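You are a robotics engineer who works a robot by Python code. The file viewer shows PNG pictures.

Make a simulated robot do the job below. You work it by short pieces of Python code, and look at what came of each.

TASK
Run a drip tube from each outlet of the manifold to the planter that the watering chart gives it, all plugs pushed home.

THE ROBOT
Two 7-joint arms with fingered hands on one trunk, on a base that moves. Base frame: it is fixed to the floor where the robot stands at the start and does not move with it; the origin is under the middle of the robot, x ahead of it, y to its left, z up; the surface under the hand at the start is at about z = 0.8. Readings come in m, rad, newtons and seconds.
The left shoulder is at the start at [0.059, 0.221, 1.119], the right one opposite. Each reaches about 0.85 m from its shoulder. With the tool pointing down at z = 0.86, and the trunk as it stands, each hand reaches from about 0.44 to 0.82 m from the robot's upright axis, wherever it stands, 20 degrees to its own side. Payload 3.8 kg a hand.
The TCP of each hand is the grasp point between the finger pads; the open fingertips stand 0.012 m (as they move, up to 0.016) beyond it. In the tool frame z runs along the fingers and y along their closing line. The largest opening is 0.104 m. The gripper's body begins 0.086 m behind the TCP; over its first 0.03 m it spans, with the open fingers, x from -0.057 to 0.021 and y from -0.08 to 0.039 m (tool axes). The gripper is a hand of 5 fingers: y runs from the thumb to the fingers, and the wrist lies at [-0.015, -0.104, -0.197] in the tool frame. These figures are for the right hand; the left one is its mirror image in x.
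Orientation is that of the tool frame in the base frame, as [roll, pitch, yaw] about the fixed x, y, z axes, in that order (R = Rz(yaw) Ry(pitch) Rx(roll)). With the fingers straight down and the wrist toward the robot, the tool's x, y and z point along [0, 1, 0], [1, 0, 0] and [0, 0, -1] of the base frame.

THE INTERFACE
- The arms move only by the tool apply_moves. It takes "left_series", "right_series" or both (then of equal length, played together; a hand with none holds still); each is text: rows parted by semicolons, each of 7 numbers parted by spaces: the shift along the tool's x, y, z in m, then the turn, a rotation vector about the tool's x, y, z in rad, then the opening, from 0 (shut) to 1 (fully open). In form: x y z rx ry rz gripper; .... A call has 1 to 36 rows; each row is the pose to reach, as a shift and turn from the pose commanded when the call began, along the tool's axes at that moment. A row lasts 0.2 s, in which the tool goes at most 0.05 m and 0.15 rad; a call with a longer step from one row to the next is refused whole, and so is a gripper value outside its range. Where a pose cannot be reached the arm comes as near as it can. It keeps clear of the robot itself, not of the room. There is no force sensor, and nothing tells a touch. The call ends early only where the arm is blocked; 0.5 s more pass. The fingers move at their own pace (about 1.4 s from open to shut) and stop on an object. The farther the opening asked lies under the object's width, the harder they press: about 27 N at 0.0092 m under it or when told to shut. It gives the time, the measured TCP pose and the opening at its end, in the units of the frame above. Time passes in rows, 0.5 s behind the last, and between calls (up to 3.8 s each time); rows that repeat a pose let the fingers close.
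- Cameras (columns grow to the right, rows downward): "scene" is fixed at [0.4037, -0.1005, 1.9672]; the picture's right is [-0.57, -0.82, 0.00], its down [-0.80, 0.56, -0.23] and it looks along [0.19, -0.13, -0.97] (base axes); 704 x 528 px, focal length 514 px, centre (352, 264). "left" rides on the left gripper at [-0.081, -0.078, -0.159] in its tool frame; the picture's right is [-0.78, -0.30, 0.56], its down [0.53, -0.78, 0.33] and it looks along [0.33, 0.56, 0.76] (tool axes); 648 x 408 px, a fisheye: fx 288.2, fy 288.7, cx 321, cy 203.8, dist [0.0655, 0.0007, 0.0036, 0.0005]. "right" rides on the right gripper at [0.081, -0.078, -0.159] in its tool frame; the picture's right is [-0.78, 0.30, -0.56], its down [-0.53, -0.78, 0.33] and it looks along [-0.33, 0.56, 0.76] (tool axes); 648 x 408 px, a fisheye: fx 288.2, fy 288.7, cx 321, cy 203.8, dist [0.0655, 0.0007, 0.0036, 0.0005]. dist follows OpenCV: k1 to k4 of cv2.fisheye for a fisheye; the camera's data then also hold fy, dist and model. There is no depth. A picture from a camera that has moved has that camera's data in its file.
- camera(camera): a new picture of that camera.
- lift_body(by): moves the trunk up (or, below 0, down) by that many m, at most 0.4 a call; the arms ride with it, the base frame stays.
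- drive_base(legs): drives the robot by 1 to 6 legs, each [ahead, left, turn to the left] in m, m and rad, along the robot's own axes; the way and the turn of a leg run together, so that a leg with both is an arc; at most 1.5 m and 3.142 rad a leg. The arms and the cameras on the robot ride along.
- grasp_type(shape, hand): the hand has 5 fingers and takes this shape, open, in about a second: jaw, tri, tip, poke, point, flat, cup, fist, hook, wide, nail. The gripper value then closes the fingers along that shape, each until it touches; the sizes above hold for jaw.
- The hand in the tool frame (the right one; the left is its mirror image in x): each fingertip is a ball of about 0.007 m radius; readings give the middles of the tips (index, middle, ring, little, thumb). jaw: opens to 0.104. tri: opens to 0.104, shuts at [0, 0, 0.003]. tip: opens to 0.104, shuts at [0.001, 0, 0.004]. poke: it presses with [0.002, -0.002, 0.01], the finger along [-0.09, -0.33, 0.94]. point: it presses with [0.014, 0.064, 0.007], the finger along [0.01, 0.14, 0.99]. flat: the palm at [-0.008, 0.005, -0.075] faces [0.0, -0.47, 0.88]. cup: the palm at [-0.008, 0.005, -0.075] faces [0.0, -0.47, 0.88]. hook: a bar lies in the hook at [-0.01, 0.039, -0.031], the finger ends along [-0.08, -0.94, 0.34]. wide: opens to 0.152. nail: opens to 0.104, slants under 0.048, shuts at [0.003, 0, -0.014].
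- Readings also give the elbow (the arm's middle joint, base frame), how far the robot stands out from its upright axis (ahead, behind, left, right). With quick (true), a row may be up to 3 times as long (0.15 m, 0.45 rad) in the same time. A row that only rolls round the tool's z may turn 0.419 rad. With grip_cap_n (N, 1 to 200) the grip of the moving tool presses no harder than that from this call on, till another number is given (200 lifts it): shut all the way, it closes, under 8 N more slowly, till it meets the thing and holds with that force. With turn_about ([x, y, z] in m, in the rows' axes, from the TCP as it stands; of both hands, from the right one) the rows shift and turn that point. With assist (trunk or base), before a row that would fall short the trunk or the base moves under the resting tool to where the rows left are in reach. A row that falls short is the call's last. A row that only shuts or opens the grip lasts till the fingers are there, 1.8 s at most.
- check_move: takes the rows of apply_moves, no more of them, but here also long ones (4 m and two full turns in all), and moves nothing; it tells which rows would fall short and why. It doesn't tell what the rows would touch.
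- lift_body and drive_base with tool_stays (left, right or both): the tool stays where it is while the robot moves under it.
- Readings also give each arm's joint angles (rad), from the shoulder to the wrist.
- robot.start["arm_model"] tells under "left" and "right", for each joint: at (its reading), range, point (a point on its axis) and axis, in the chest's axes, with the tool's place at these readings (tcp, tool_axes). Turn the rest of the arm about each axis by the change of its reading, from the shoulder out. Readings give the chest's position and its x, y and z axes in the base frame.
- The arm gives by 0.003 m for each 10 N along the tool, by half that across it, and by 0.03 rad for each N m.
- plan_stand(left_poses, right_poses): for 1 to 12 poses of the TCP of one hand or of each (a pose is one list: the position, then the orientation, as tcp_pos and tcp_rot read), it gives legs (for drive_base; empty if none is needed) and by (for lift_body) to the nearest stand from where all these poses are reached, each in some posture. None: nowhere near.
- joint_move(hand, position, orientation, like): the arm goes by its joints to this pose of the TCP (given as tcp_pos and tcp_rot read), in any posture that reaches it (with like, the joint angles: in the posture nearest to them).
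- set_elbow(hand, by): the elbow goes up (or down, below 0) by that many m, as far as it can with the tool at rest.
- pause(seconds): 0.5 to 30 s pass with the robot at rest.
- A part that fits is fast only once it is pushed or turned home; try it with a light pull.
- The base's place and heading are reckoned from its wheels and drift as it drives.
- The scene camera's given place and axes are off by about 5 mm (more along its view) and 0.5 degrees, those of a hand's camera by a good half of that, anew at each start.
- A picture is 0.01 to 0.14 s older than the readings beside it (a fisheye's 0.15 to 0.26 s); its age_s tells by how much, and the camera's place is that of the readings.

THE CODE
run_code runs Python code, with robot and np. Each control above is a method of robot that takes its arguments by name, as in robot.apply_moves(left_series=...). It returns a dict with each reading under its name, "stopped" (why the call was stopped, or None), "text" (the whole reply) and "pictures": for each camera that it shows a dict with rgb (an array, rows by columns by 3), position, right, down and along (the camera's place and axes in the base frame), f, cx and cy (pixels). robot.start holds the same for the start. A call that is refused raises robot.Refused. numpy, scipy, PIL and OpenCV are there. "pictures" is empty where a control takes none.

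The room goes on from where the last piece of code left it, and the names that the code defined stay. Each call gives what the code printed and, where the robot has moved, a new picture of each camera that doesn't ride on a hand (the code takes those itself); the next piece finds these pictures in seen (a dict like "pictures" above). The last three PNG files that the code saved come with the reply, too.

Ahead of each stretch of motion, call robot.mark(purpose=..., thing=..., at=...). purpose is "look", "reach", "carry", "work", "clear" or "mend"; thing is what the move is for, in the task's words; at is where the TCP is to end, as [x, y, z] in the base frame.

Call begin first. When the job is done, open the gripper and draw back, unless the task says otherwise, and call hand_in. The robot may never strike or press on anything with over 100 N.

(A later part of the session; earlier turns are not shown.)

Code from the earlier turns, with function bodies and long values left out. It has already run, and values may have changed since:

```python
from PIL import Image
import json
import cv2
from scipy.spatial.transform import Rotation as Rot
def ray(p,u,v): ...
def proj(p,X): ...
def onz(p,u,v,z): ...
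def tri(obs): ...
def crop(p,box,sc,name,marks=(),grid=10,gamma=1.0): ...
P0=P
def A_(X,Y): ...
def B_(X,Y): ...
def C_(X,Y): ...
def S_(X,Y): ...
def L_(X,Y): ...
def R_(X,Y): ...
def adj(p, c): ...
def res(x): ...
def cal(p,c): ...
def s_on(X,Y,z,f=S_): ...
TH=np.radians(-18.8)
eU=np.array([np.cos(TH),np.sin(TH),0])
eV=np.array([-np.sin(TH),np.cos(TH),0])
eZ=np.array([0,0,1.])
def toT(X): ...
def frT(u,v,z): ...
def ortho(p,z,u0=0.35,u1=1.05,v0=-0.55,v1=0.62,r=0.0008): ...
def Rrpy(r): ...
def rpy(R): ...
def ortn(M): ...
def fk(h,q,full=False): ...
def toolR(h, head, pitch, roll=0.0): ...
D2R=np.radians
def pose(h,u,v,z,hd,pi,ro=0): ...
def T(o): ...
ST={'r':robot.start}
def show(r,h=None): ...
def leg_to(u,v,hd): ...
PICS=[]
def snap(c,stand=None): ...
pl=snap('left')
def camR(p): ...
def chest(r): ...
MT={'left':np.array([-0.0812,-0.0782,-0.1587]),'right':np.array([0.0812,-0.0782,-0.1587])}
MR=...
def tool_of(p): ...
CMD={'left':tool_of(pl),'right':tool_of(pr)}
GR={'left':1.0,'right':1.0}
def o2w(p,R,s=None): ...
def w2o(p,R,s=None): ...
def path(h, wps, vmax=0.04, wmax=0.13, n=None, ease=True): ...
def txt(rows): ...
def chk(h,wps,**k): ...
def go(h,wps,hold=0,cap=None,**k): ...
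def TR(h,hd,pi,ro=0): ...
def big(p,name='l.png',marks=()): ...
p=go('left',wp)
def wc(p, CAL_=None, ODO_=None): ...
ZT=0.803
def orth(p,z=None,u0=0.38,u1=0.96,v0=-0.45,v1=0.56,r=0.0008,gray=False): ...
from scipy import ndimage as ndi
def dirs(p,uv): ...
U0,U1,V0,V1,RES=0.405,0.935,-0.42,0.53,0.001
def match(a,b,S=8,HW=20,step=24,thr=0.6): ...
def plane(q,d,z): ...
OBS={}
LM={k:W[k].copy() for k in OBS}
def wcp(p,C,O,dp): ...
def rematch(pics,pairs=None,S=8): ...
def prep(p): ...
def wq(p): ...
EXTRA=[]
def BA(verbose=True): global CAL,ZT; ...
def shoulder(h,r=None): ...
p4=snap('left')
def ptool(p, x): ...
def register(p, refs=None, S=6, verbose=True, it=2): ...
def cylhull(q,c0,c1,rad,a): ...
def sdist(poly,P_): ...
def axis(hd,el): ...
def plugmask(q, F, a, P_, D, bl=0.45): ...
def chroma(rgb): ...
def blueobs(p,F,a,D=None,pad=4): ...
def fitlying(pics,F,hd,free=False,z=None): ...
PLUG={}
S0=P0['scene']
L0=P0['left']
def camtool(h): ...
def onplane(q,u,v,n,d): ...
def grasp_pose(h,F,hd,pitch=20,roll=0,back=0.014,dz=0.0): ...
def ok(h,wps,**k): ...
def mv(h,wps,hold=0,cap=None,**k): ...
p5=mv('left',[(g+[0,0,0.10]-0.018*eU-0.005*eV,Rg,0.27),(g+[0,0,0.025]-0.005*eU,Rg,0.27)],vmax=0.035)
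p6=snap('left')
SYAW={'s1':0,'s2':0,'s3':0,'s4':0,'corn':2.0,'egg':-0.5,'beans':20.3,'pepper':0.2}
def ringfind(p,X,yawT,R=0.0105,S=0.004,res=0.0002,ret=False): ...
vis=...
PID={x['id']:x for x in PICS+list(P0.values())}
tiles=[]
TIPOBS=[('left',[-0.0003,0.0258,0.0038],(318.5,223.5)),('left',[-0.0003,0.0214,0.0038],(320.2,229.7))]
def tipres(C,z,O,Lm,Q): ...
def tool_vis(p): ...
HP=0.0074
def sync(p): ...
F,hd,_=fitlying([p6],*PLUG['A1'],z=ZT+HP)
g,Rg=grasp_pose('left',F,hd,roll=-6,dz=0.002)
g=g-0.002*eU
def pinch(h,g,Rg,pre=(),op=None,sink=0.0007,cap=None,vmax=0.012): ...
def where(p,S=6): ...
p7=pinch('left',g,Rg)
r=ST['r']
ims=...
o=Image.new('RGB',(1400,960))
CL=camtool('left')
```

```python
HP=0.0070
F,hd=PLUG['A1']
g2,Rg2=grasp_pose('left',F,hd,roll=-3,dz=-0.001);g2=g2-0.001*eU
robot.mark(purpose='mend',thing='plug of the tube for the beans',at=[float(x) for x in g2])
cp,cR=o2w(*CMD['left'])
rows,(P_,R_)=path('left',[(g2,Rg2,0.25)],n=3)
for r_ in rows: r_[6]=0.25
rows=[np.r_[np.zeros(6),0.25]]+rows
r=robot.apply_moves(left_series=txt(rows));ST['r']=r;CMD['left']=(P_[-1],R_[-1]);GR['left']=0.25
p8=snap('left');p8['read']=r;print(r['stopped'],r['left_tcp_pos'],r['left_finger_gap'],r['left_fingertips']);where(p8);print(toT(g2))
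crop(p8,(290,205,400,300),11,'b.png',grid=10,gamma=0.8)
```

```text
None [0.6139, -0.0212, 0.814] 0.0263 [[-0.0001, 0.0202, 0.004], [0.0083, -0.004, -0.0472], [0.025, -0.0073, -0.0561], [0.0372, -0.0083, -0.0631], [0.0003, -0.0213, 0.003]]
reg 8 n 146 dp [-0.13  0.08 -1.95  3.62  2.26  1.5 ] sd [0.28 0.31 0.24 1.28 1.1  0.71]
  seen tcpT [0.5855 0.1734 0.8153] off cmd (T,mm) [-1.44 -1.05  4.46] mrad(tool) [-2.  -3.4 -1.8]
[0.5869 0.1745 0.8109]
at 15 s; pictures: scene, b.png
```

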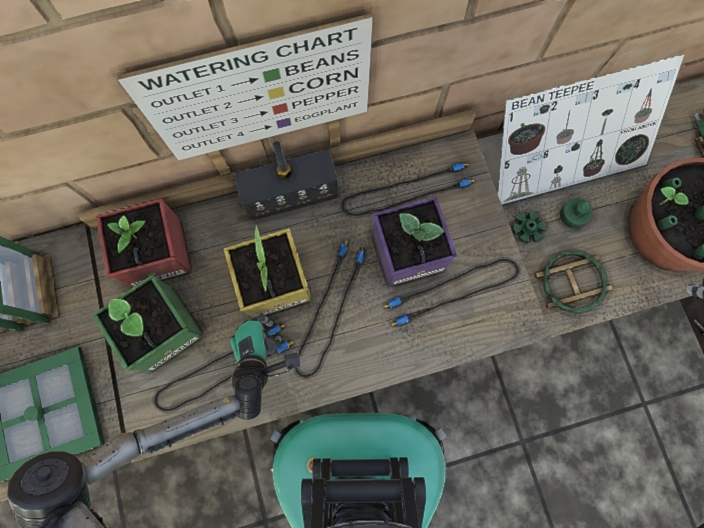

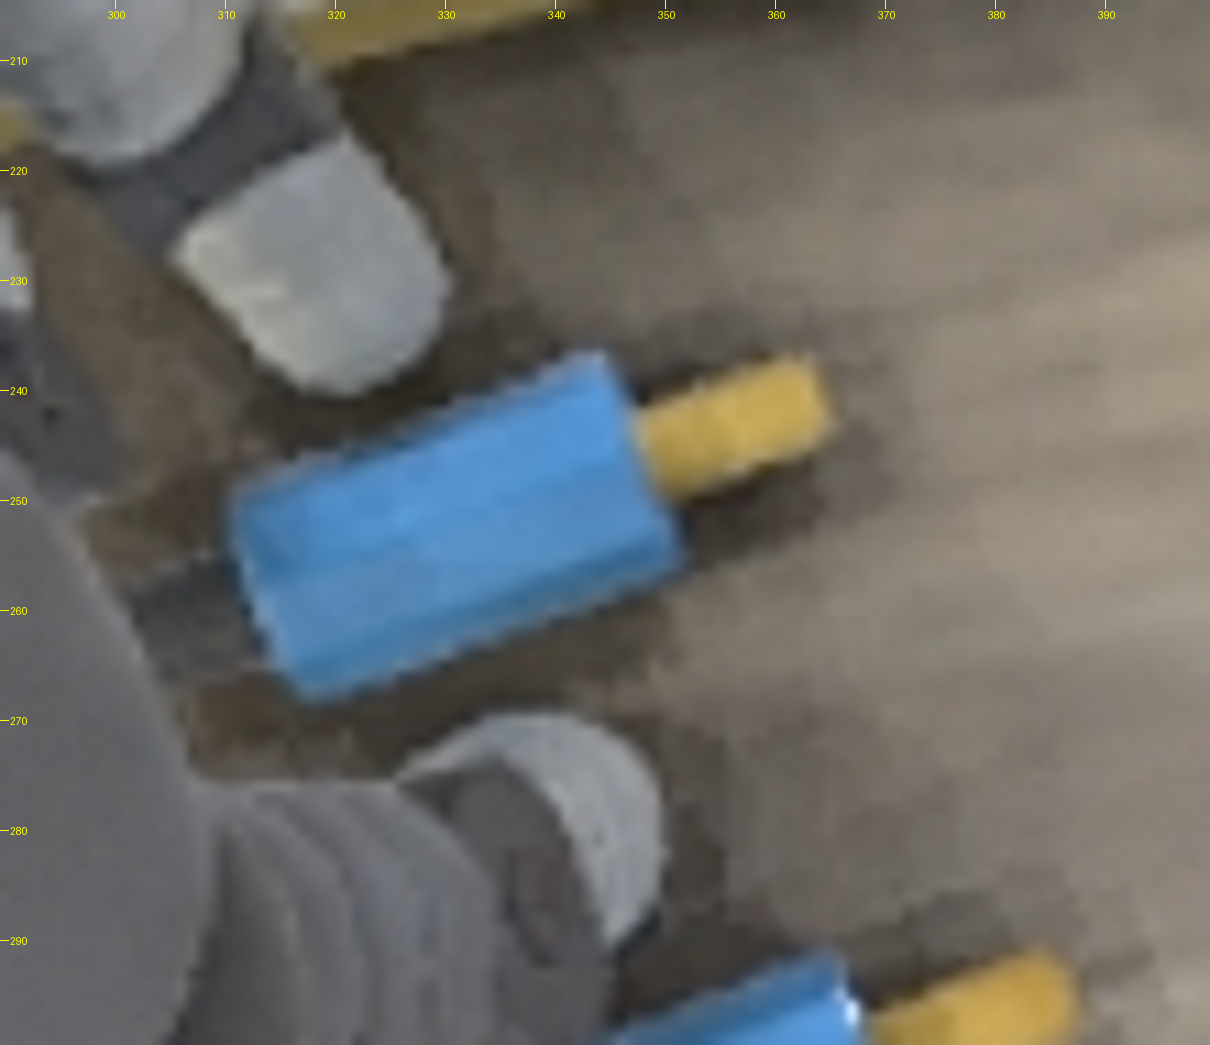

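```python
import re
def cmd_probe(h):
    t=robot.check_move(**{h+'_series':f'0 0 0 0 0 0 {GR[h]}'})['text']
    tips=np.array(json.loads(t.split('(base frame): ')[1].split('\n')[0]))
    loc=np.array(ST['r'][h+'_fingertips']);R=CMD[h][1]
    return tips-loc@R.T
e=cmd_probe('left');print(e,e.mean(0),CMD['left'][0],tool_of(p8)[0],ST['r']['left_tcp_pos'],w2o(*tool_vis(p8))[0])
r=ST['r'];print(r['chest position'],r['left_joint angles'],r['left_tcp_rot'],rpy(CMD['left'][1]))
for pp in (p6,p7,p8):
    f_=ringfind(pp,LM['corn'],SYAW['corn']);print(pp['id'],f_[0],np.round(toT(f_[2]-LM['corn'])*1000,2))
b=prep(p8);b7=prep(p7)
Image.fromarray(np.vstack([(128+x['h']*900).clip(0,255).astype(np.uint8) for x in (b,b7)])).save('a.png');big(p8)
```

```text
[[ 0.6129 -0.0205  0.8117]
 [ 0.6138 -0.0214  0.8118]
 [ 0.6133 -0.0214  0.8113]
 [ 0.6141 -0.0213  0.8109]
 [ 0.6141 -0.0213  0.812 ]] [ 0.6136 -0.0212  0.8115] [ 0.6154 -0.0194  0.8109] [ 0.6144 -0.0194  0.8136] [0.6139, -0.0212, 0.814] [ 0.6137 -0.0199  0.8153]
[0.1265, 0.0679, 1.2602] [1.07, 1.045, -1.831, 2.002, 0.047, -1.0, 2.253] [3.085, 0.35, 1.461] [3.0859 0.3486 1.4528]
6 [354.9534 167.3346] [-0.    0.04 -0.06]
7 [348.1159 148.2265] [ 0.   -0.07  0.03]
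8 [348.5774 146.7393] [-0.    0.08  0.48]
at 15 s; pictures: scene, a.png, l.png
```

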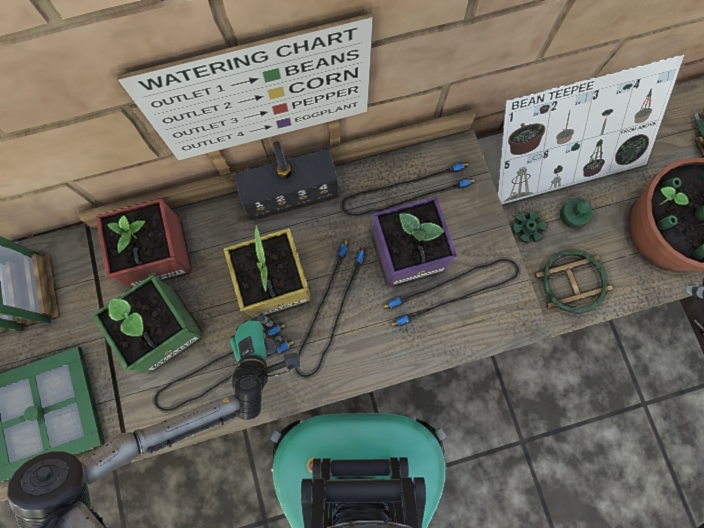

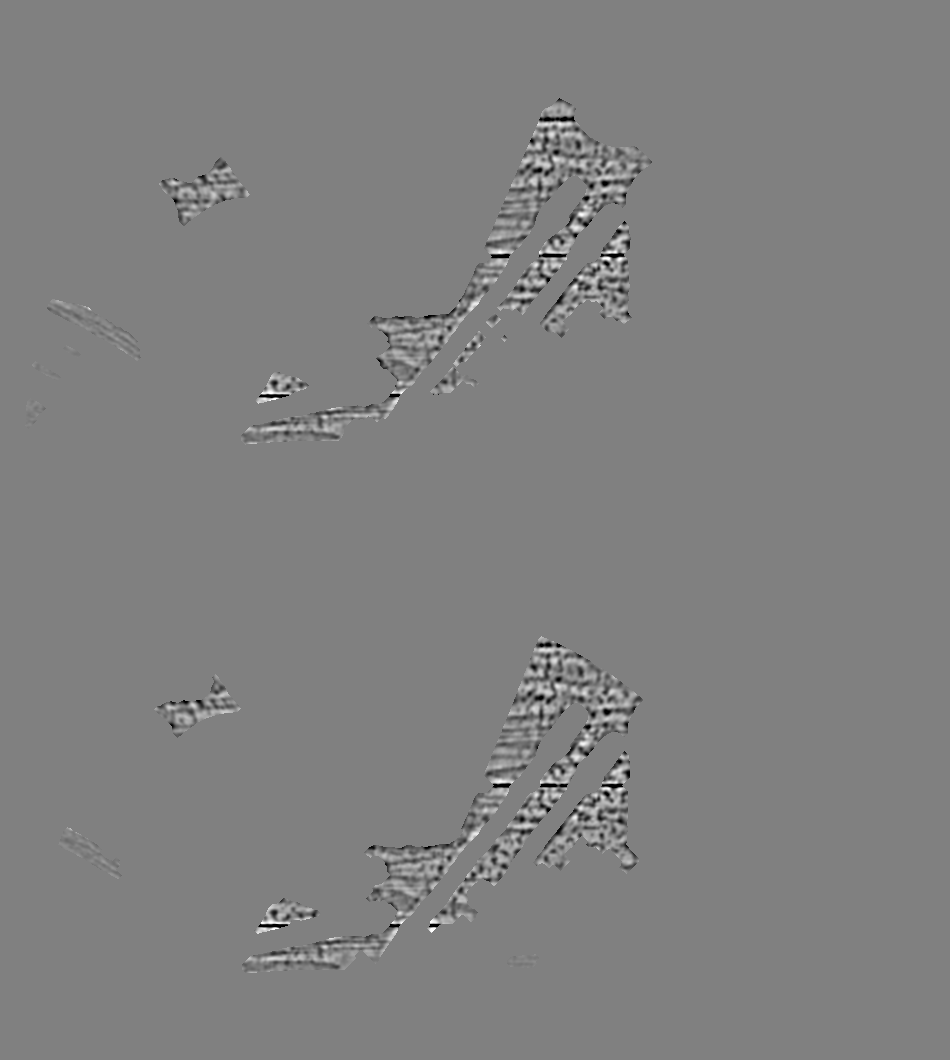

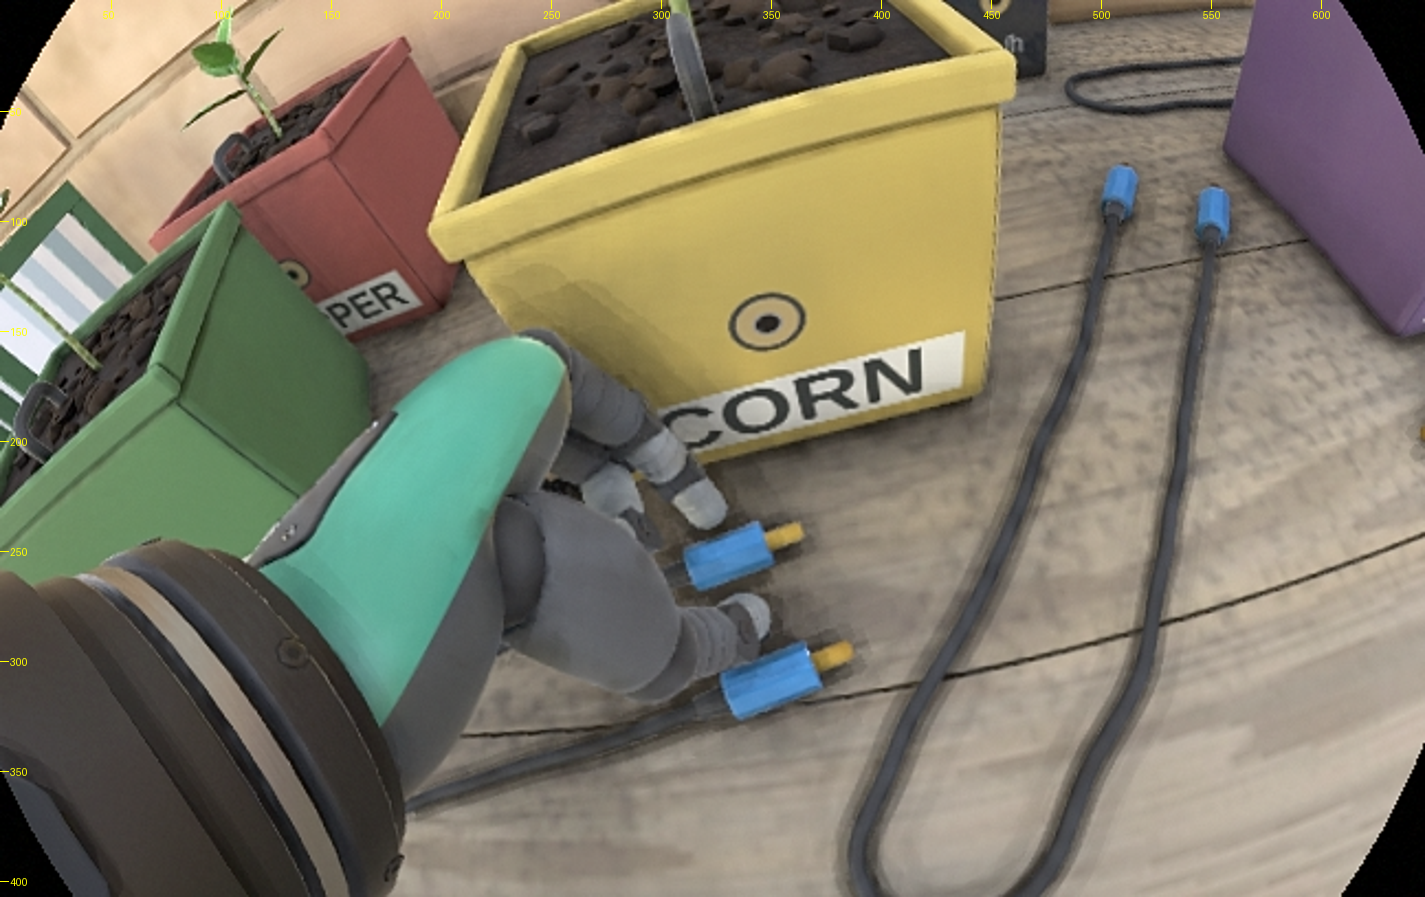

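```python
BOX={}  # planters: centre, yaw in the world
def set_box(k,sock,yawT):
    n=axis(TH+D2R(yawT),0);c=sock+n*0.064;c[2]=ZT;BOX[k]=(c,TH+D2R(yawT))
for k in('corn','egg','beans'): set_box(k,LM[k],SYAW[k])
LM_pep=frT(0.774,0.3915,LM['corn'][2]);set_box('pepper',LM_pep,0.2)
def boxpts(c,yaw,a,b,z0,z1):
    n=axis(yaw,0);e=np.cross(eZ,n);return np.array([[*(c+n*i*a+e*j*b)[:2],z] for i in(-1,1) for j in(-1,1) for z in(z0,z1)])
def edgepts(B):
    t=np.linspace(0,1,6)[:,None];return np.vstack([B[i]*(1-t)+B[j]*t for i in range(8) for j in range(i) if bin(i^j).count('1')==1])
HANDPOLY=np.array([(0,250),(60,238),(110,245),(185,170),(235,143),(262,150),(300,172),(325,190),(340,230),(356,270),(372,330),(368,352),(335,352),(290,330),(250,325),(215,330),(190,370),(185,408),(0,408)])
def imgmask(p,q):
    H,Wd=p['rgb'].shape[:2];m=np.ones((H,Wd),np.uint8)
    obs=[boxpts(c,y,0.072,0.075,ZT,ZT+0.13) for c,y in BOX.values()]+[boxpts(frT(0.897,0.053,0),TH,0.04,0.113,ZT,ZT+0.10)]
    for B in obs:
        E=edgepts(B);d=E-q['position'];d/=np.linalg.norm(d,axis=1)[:,None]
        if (d@q['along']).max()<0.2: continue
        E=E[d@q['along']>-0.2];cv2.fillConvexPoly(m,cv2.convexHull(proj(q,E).astype(np.int32)),0)
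    if p['cam']!='scene':
        hp=HANDPOLY.copy()
        if p['cam']=='right': hp[:,0]=642-hp[:,0];hp[hp[:,0]==642,0]=648
        cv2.fillPoly(m,[hp.astype(np.int32)],0)
        yy,xx=np.mgrid[:H,:Wd];m[np.hypot(xx-321,yy-204)>335]=0
    m[:3]=0;m[-3:]=0;m[:,:3]=0;m[:,-3:]=0
    return m
def prep(p):
    q=wq(p);us=np.arange(U1,U0,-RES);vs=np.arange(V1,V0,-RES)
    X=us[:,None,None]*eU+vs[None,:,None]*eV+ZT*eZ
    uv=proj(q,X).astype(np.float32)
    a=cv2.GaussianBlur(p['rgb'].astype(np.float32),(0,0),0.5)
    im=cv2.remap(a,uv[...,0],uv[...,1],cv2.INTER_CUBIC)
    ok_=cv2.remap(imgmask(p,q),uv[...,0],uv[...,1],cv2.INTER_NEAREST)>0
    d=X-q['position'];cosi=-d[...,2]/np.linalg.norm(d,axis=2);ok_&=cosi>0.42
    b=cv2.GaussianBlur(im,(0,0),1.2).clip(0)+1;rb=np.log(b[...,0]/b[...,2]);gr=np.log(b[...,1]/b[...,0]);lum=b.mean(2)
    if ok_.sum()<100: return dict(h=lum*0,m=lum*0,q=q,p=p)
    mrb,mgr,med=np.median(rb[ok_]),np.median(gr[ok_]),np.median(lum[ok_])
    wood=ok_&(np.abs(rb-mrb)<0.17)&(np.abs(gr-mgr)<0.07)&(lum>0.5*med)&(lum<1.5*med)
    l2=cv2.GaussianBlur(im.mean(2),(0,0),2.0);w=wood.astype(np.float32)
    loc=cv2.GaussianBlur(l2*w,(0,0),12)/np.maximum(cv2.GaussianBlur(w,(0,0),12),1e-3)
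    wood&=~ndi.binary_dilation((l2<0.76*loc)|(l2>1.25*loc),iterations=2)
    wood=ndi.binary_erosion(ndi.binary_closing(wood,iterations=1),iterations=3)
    wood=ndi.binary_opening(wood,iterations=3)
    g=np.log(im.mean(2).clip(1)+5).astype(np.float32);m=wood.astype(np.float32)
    G=lambda s:cv2.GaussianBlur(g*m,(0,0),s)/np.maximum(cv2.GaussianBlur(m,(0,0),s),1e-3)
    return dict(h=(G(1.0)-G(4.5))*m,m=m,q=q,p=p)
REFS=[prep(x) for x in (S0,pl,p4,L0)]
for pp in (p6,p7,p8):
    register(pp);f_=ringfind(pp,LM['corn'],SYAW['corn']);print(pp['id'],toT(tool_vis(pp)[0]),np.round(toT(f_[2]-LM['corn'])*1000,2))
    for k in('A2','A1'):
        if pp is p7 and k=='A1': continue
        F,hd,dm=fitlying([pp],*PLUG[k],True,z=ZT+HP);print('   ',k,toT(F),round(np.degrees(hd-TH),1),dm)
Image.fromarray(np.vstack([(128+x['h']*900).clip(0,255).astype(np.uint8) for x in (prep(p8),REFS[0])])).save('a.png')
crop(p8,(270,205,400,335),9,'b.png',grid=10,gamma=0.6)
```

```text
reg 6 n 366 dp [ 0.27 -1.4   0.6  -0.18 -0.51  0.14] sd [0.2  0.14 0.16 0.42 0.73 0.44]
6 [0.5807 0.1741 0.8402] [ 0.   -0.04  0.04]
    A2 [0.5494 0.1493 0.808 ] -77.0 [0.0074 0.0263]
    A1 [0.592  0.1592 0.808 ] -77.0 [0.0072 0.0267]
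reg 7 n 321 dp [-0.45 -0.4   0.56 -1.98 -1.37 -0.32] sd [0.19 0.14 0.16 0.44 0.73 0.49]
7 [0.5855 0.1733 0.8166] [ 0.01 -0.18  0.06]
    A2 [0.5492 0.1492 0.808 ] -77.8 [0.0074 0.0263]
reg 8 n 294 dp [-0.42  0.88 -1.79  6.25  2.19  3.13] sd [0.23 0.27 0.25 1.16 1.03 0.72]
8 [0.5854 0.1739 0.8151] [-0.01  0.42  0.06]
    A2 [0.5494 0.1496 0.808 ] -77.0 [0.0074 0.0263]
    A1 [0.591  0.1587 0.808 ] -78.8 [0.0073 0.0261]
at 15 s; pictures: a.png, b.png
```

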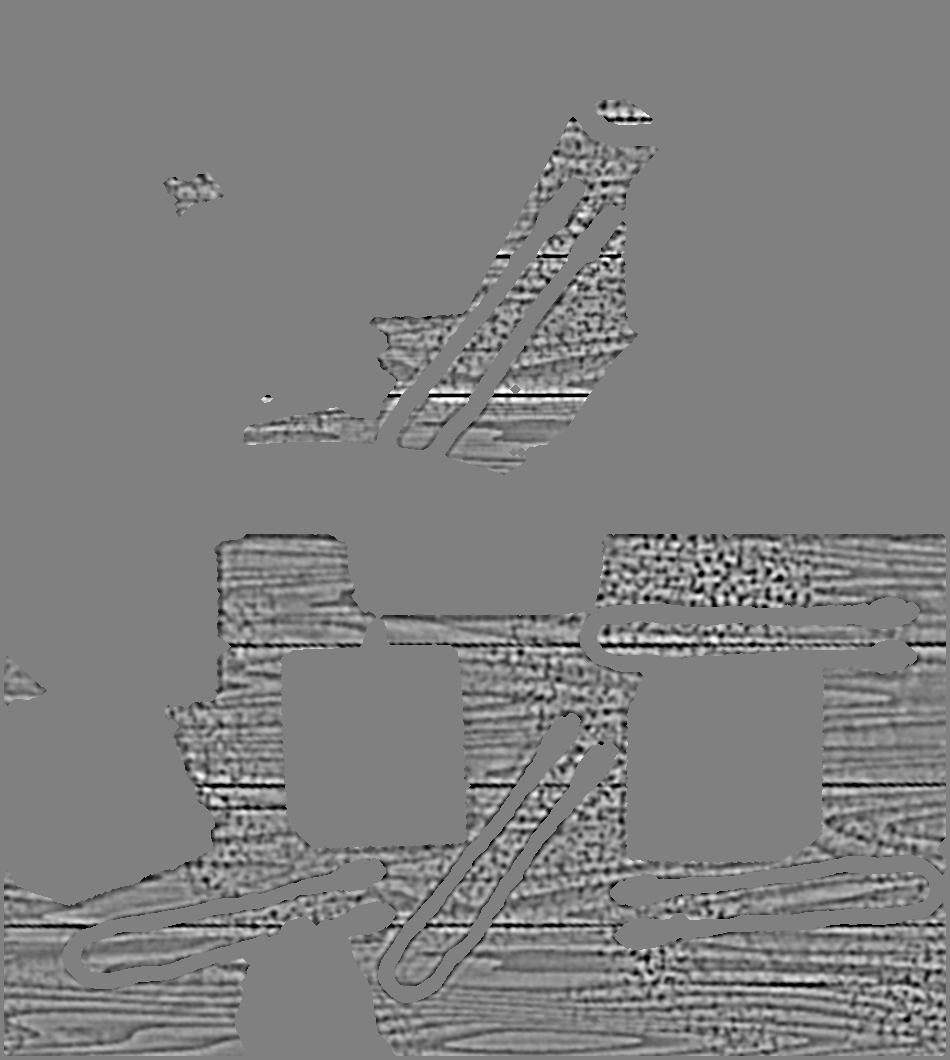

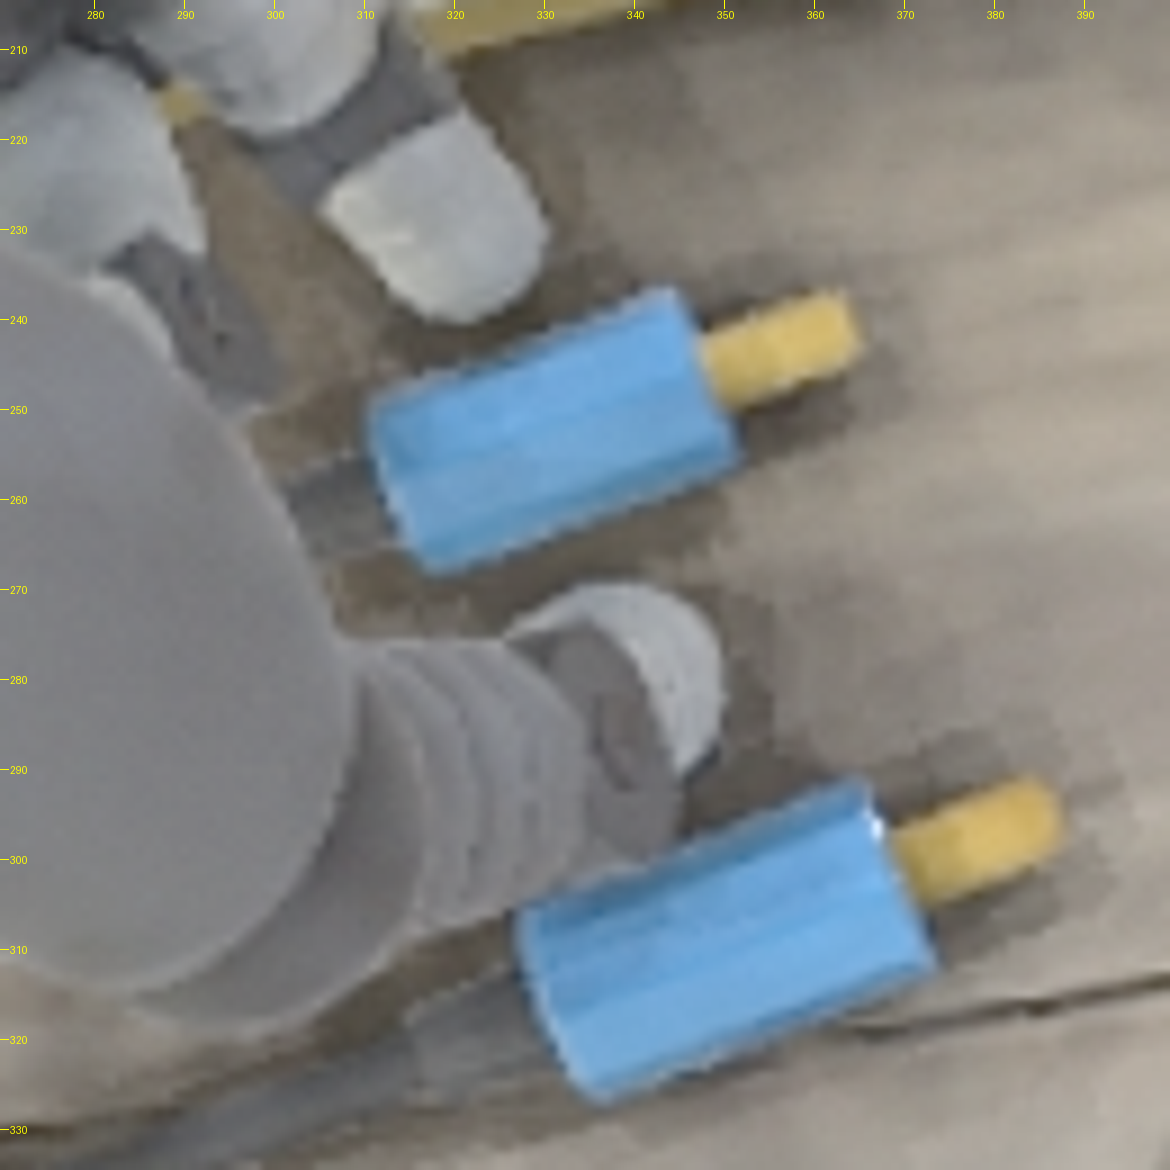

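```python
print(p8['age_s'],p7['age_s'],p6['age_s'])
r=robot.pause(seconds=0.5);ST['r']=r;print(r['t'],r['left_tcp_pos'],r['left_tcp_rot'],r['left_finger_gap'],r['left_fingertips'])
p9=snap('left');p9['read']=r;where(p9);print(tool_of(p9)[0],cmd_probe('left').mean(0))
f_=ringfind(p9,LM['corn'],SYAW['corn']);print(np.round(toT(f_[2]-LM['corn'])*1000,2))
crop(p9,(270,205,400,335),9,'b.png',grid=10,gamma=0.8)
```

```text
0.233 0.243 0.255
15.4 [0.6139, -0.0212, 0.814] [3.086, 0.349, 1.458] 0.0267 [[-0.0001, 0.0202, 0.004], [0.0083, -0.004, -0.0472], [0.025, -0.0073, -0.0561], [0.0372, -0.0083, -0.0631], [0.0003, -0.0213, 0.003]]
reg 9 n 311 dp [ 0.81 -0.74 -1.25  0.33 -0.76 -1.79] sd [0.19 0.14 0.14 0.48 0.66 0.43]
  seen tcpT [0.5859 0.1731 0.8148] off cmd (T,mm) [-1.01 -1.4   3.93] mrad(tool) [-0.8 -1.8 -7.4]
[ 0.6144 -0.0194  0.8136] [ 0.6136 -0.0212  0.8115]
[ 0.   -0.06  0.14]
at 15 s; pictures: scene, b.png
```

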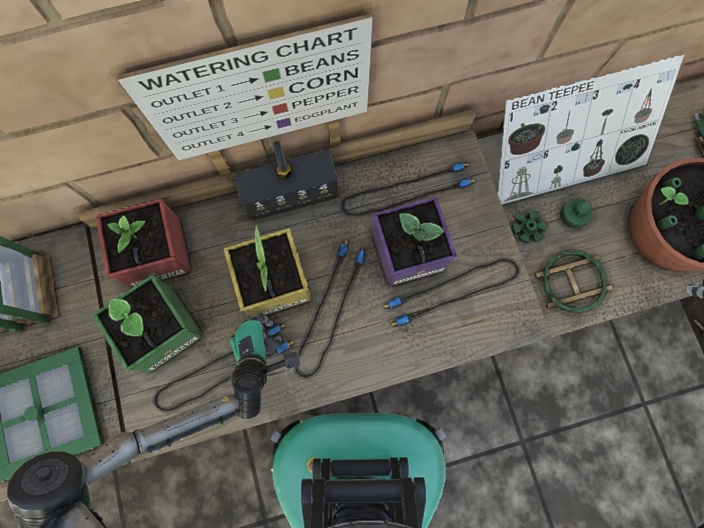

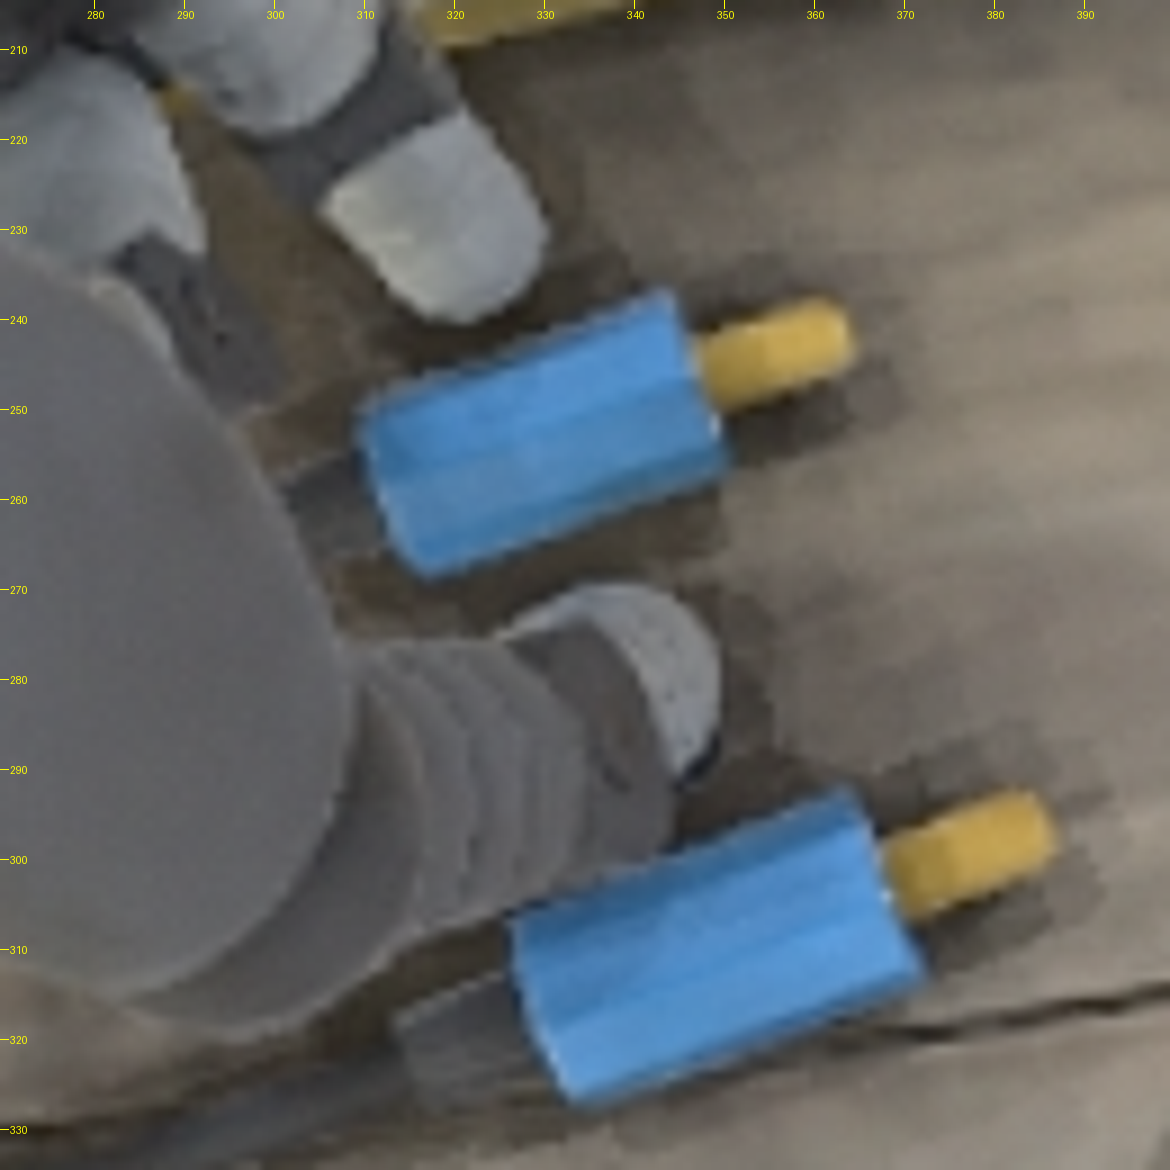

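```python
def rel(h,dw,grip=None,hold=2,cap=None,n=1,dR=None,pre=()):
    # shift the commanded pose by dw (world), then set the grip
    p0,R0=CMD[h];Q=w2o(np.zeros(3),np.eye(3))[1];d=R0.T@Q@np.asarray(dw,float)
    rv=np.zeros(3) if dR is None else R0.T@Q@np.asarray(dR,float)
    rows=list(pre)+[np.r_[d*k/n,rv*k/n,GR[h]] for k in range(1,n+1)]
    if grip is not None: rows.append(np.r_[d,rv,grip]);GR[h]=grip
    rows+=[rows[-1]]*hold
    kw={h+'_series':txt(rows)}
    if cap: kw['grip_cap_n']=cap
    r=robot.apply_moves(**kw);ST['r']=r;CMD[h]=(p0+R0@d,R0@Rot.from_rotvec(rv).as_matrix())
    p=snap(h);p['read']=r
    print(f"pic {p['id']} t {r['t']} stopped {r['stopped']} tcp {r[h+'_tcp_pos']} gap {r[h+'_finger_gap']} tips {r[h+'_fingertips'][0]} {r[h+'_fingertips'][4]}",[l for l in r['text'].split('\n') if l.split(':')[0] not in r])
    return p
p10=rel('left',0.0028*eZ+0.0005*eU,grip=0.0,cap=5,hold=3);where(p10)
a=crop(p10,(290,205,380,290),8,None,grid=10,gamma=0.8);b=crop(p7,(290,205,380,290),8,None,grid=10,gamma=0.8)
o=Image.new('RGB',(1440,680));o.paste(a,(0,0));o.paste(b,(720,0));o.save('b.png')
```

```text
pic 10 t 17.3 stopped None tcp [0.6152, -0.0193, 0.8155] gap 0.0085 tips [-0.0007, 0.0122, 0.0038] [0.0004, -0.0103, 0.0034] []
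reg 10 n 320 dp [-0.67 -0.81 -1.22 -1.03 -1.19  1.46] sd [0.19 0.14 0.15 0.46 0.71 0.45]
  seen tcpT [0.5863 0.1736 0.8171] off cmd (T,mm) [-1.13 -0.84  3.39] mrad(tool) [-4.8 -1.3 -7.2]
at 17 s; pictures: scene, b.png
```

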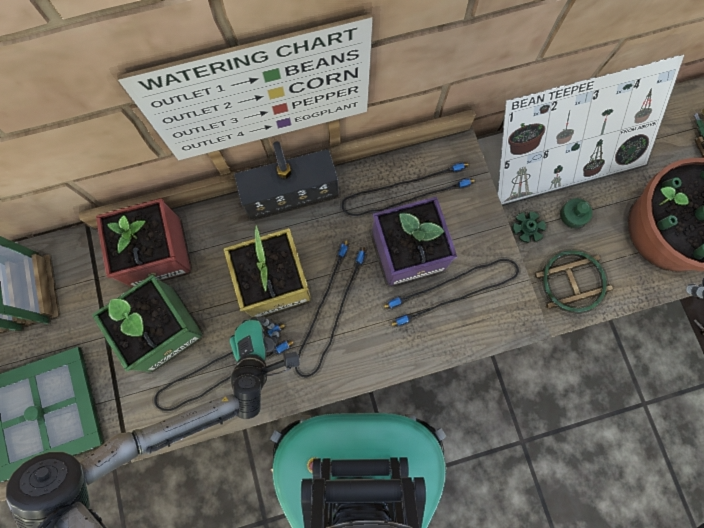

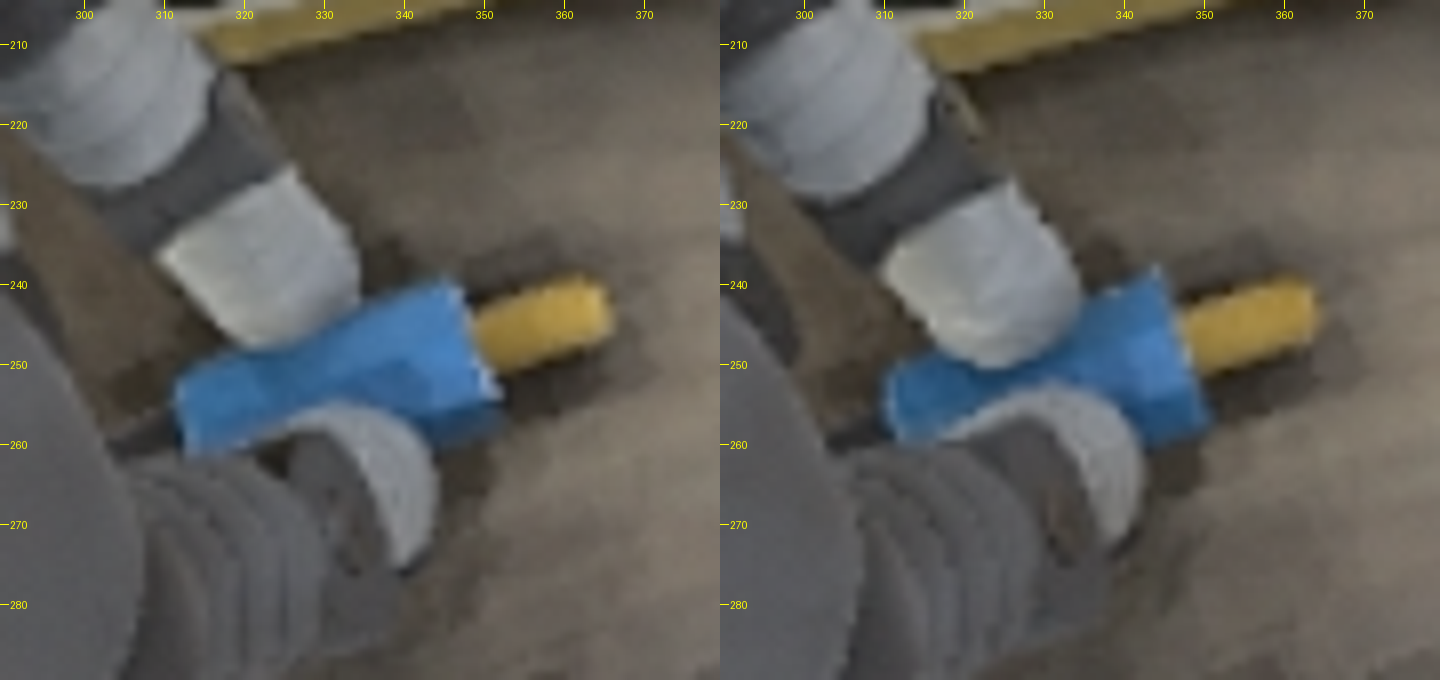

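```python
GR['left']=0.23
p11=rel('left',-0.006*eZ+0.0005*eU,hold=2,n=2,pre=[np.r_[np.zeros(6),0.23]]);where(p11);print(cmd_probe('left').mean(0))
crop(p11,(270,205,400,335),8,'b.png',grid=10,gamma=0.8)
```

```text
pic 11 t 19.5 stopped None tcp [0.6128, -0.0215, 0.8136] gap 0.0231 tips [-0.0005, 0.0197, 0.0039] [0.0, -0.0196, 0.0031] []
reg 11 n 315 dp [-0.6  -1.15  0.66  0.07 -1.28 -0.49] sd [0.18 0.14 0.13 0.48 0.63 0.42]
  seen tcpT [0.5854 0.1726 0.8145] off cmd (T,mm) [-2.55 -1.89  6.79] mrad(tool) [-1.8 -2.  -7. ]
[ 0.6143 -0.0212  0.8083]
at 20 s; pictures: scene, b.png
```

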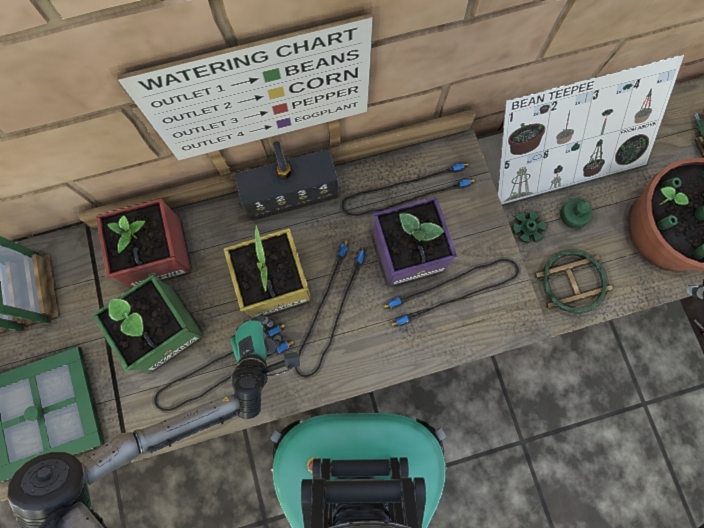

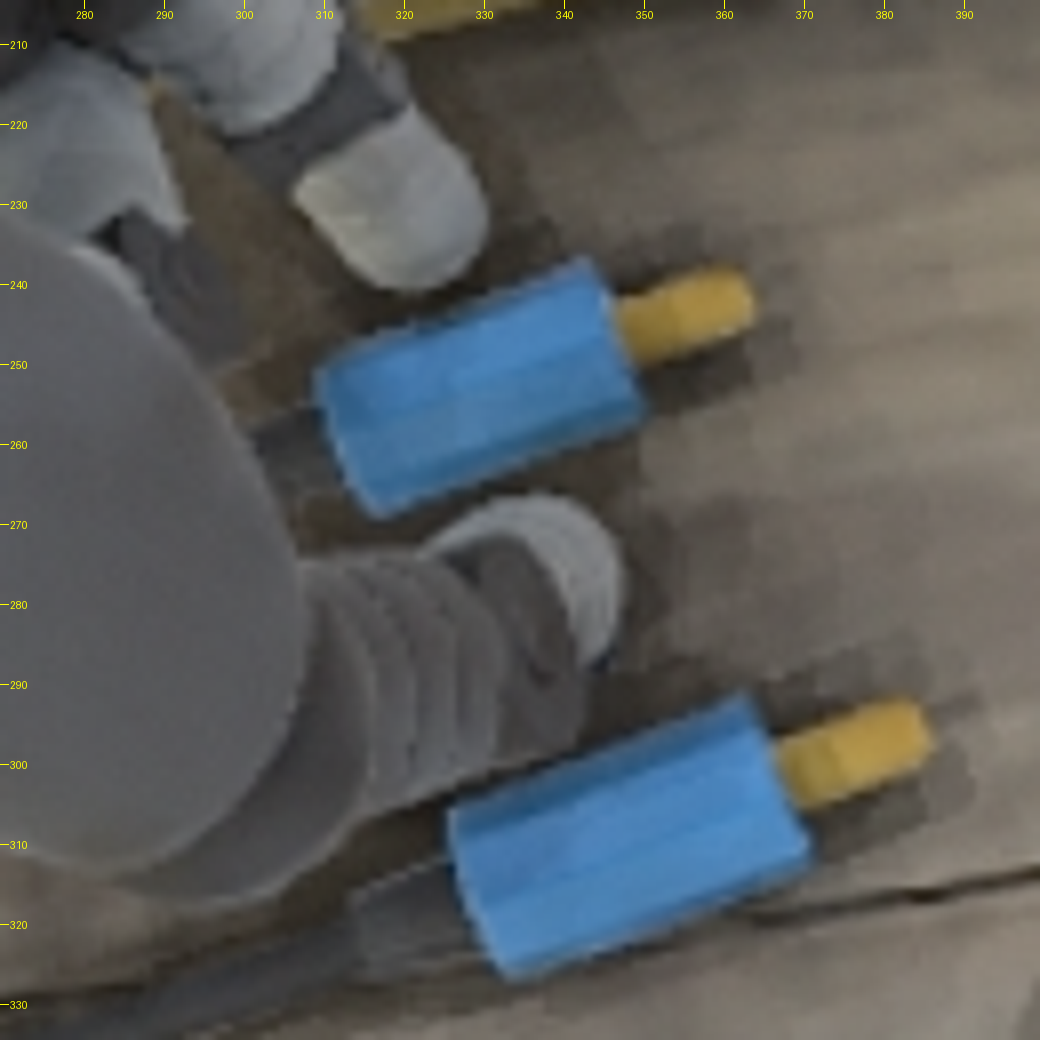

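```python
p12=rel('left',0.002*eZ-0.0005*eU,grip=0.0,cap=14,hold=3);where(p12)
a=crop(p12,(290,205,380,290),8,None,grid=10,gamma=0.8);b=crop(p10,(290,205,380,290),8,None,grid=10,gamma=0.8)
o=Image.new('RGB',(1440,680));o.paste(a,(0,0));o.paste(b,(720,0));o.save('b.png')
```

```text
pic 12 t 21.8 stopped None tcp [0.6158, -0.0234, 0.8162] gap 0.0043 tips [-0.0022, 0.0071, 0.0033] [0.0081, -0.0114, 0.0019] []
reg 12 n 336 dp [ 1.5  -1.87 -1.24 -0.55 -0.12  0.13] sd [0.18 0.14 0.14 0.43 0.66 0.43]
  seen tcpT [0.5874 0.1694 0.817 ] off cmd (T,mm) [-0.   -5.1   7.28] mrad(tool) [-7.3 -8.1 -3.1]
at 22 s; pictures: scene, b.png
```

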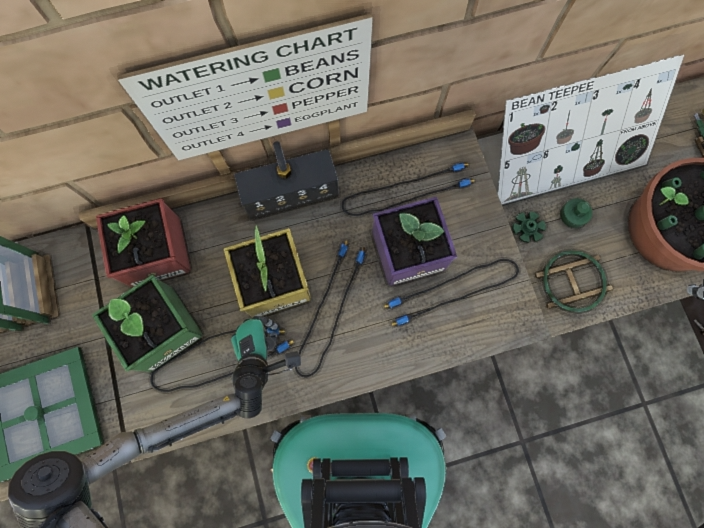

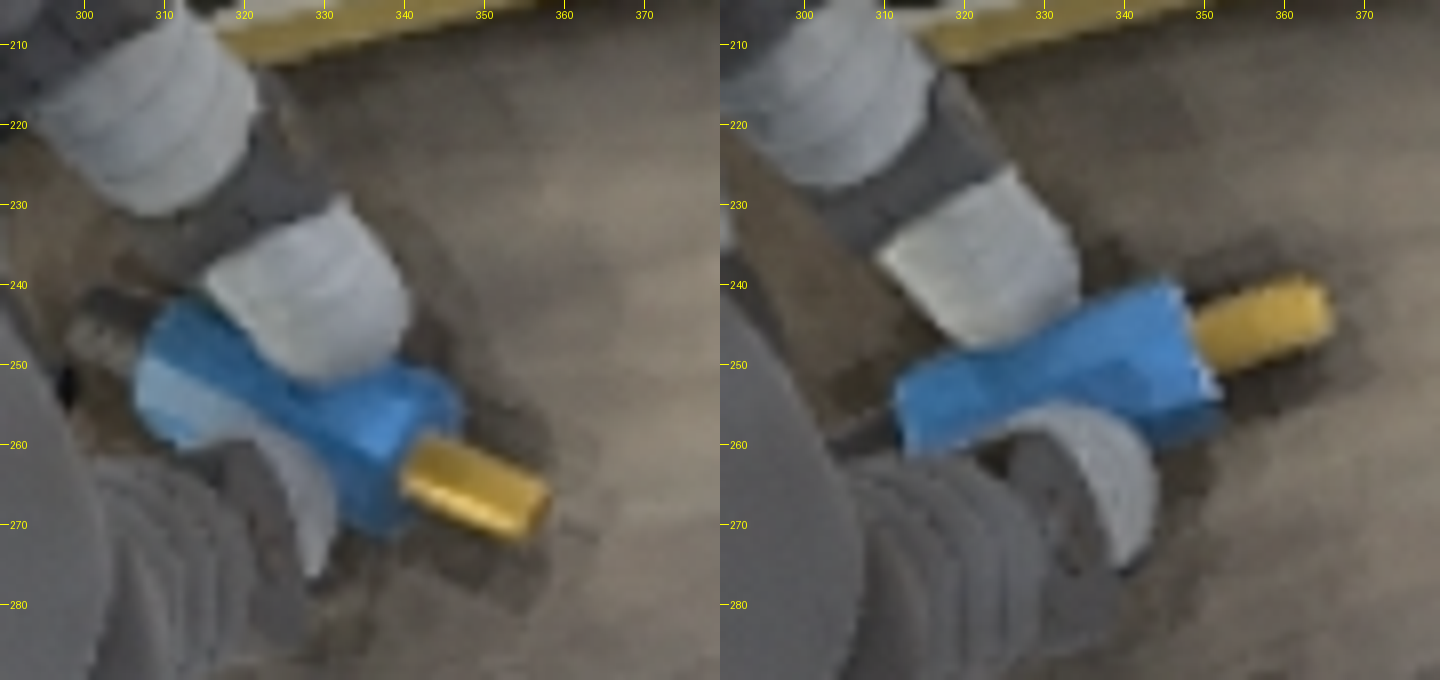

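```python
for pp in (p5,p7,p9,p10,p11,p12):
    r=pp['read'];print(pp['id'],r['left_finger_gap'],r['left_fingertips'],r['left_tcp_pos'],r['left_tcp_rot'],r['chest position'])
print(cmd_probe('left'))
big(p12);s=snap('scene');crop(s,(130,290,330,430),7,'a.png',grid=20,gamma=0.75)
```

```text
5 0.0278 [[-0.0004, 0.0211, 0.0036], [0.0088, -0.0039, -0.0472], [0.0247, -0.0067, -0.0554], [0.037, -0.0079, -0.0616], [0.0008, -0.0217, 0.0029]] [0.6091, -0.019, 0.8397] [3.03, 0.346, 1.426] [0.1269, 0.068, 1.2595]
7 0.0078 [[-0.0012, 0.0093, 0.0033], [0.009, -0.0026, -0.0514], [0.0254, -0.0068, -0.0583], [0.036, -0.0081, -0.0648], [-0.0005, -0.0045, 0.0003]] [0.6131, -0.0209, 0.8177] [3.027, 0.35, 1.432] [0.1263, 0.0677, 1.2602]
9 0.0267 [[-0.0001, 0.0202, 0.004], [0.0083, -0.004, -0.0472], [0.025, -0.0073, -0.0561], [0.0372, -0.0083, -0.0631], [0.0003, -0.0213, 0.003]] [0.6139, -0.0212, 0.814] [3.086, 0.349, 1.458] [0.1265, 0.0679, 1.2602]
10 0.0085 [[-0.0007, 0.0122, 0.0038], [0.0079, -0.0032, -0.0541], [0.0254, -0.0068, -0.0629], [0.0371, -0.0066, -0.068], [0.0004, -0.0103, 0.0034]] [0.6152, -0.0193, 0.8155] [3.083, 0.348, 1.46] [0.1276, 0.0676, 1.2594]
11 0.0231 [[-0.0005, 0.0197, 0.0039], [0.0087, -0.0046, -0.0468], [0.0248, -0.0065, -0.0557], [0.0364, -0.0089, -0.0623], [0.0, -0.0196, 0.0031]] [0.6128, -0.0215, 0.8136] [3.088, 0.349, 1.46] [0.126, 0.0671, 1.2596]
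12 0.0043 [[-0.0022, 0.0071, 0.0033], [0.0092, -0.0039, -0.0561], [0.0252, -0.0053, -0.0622], [0.036, -0.0064, -0.0674], [0.0081, -0.0114, 0.0019]] [0.6158, -0.0234, 0.8162] [3.078, 0.355, 1.454] [0.1262, 0.0666, 1.2596]
[[ 0.6141 -0.0211  0.81  ]
 [ 0.6147 -0.0223  0.8087]
 [ 0.6144 -0.0215  0.8105]
 [ 0.6134 -0.0205  0.8114]
 [ 0.6144 -0.021   0.8101]]
at 22 s; pictures: scene, l.png, a.png
```

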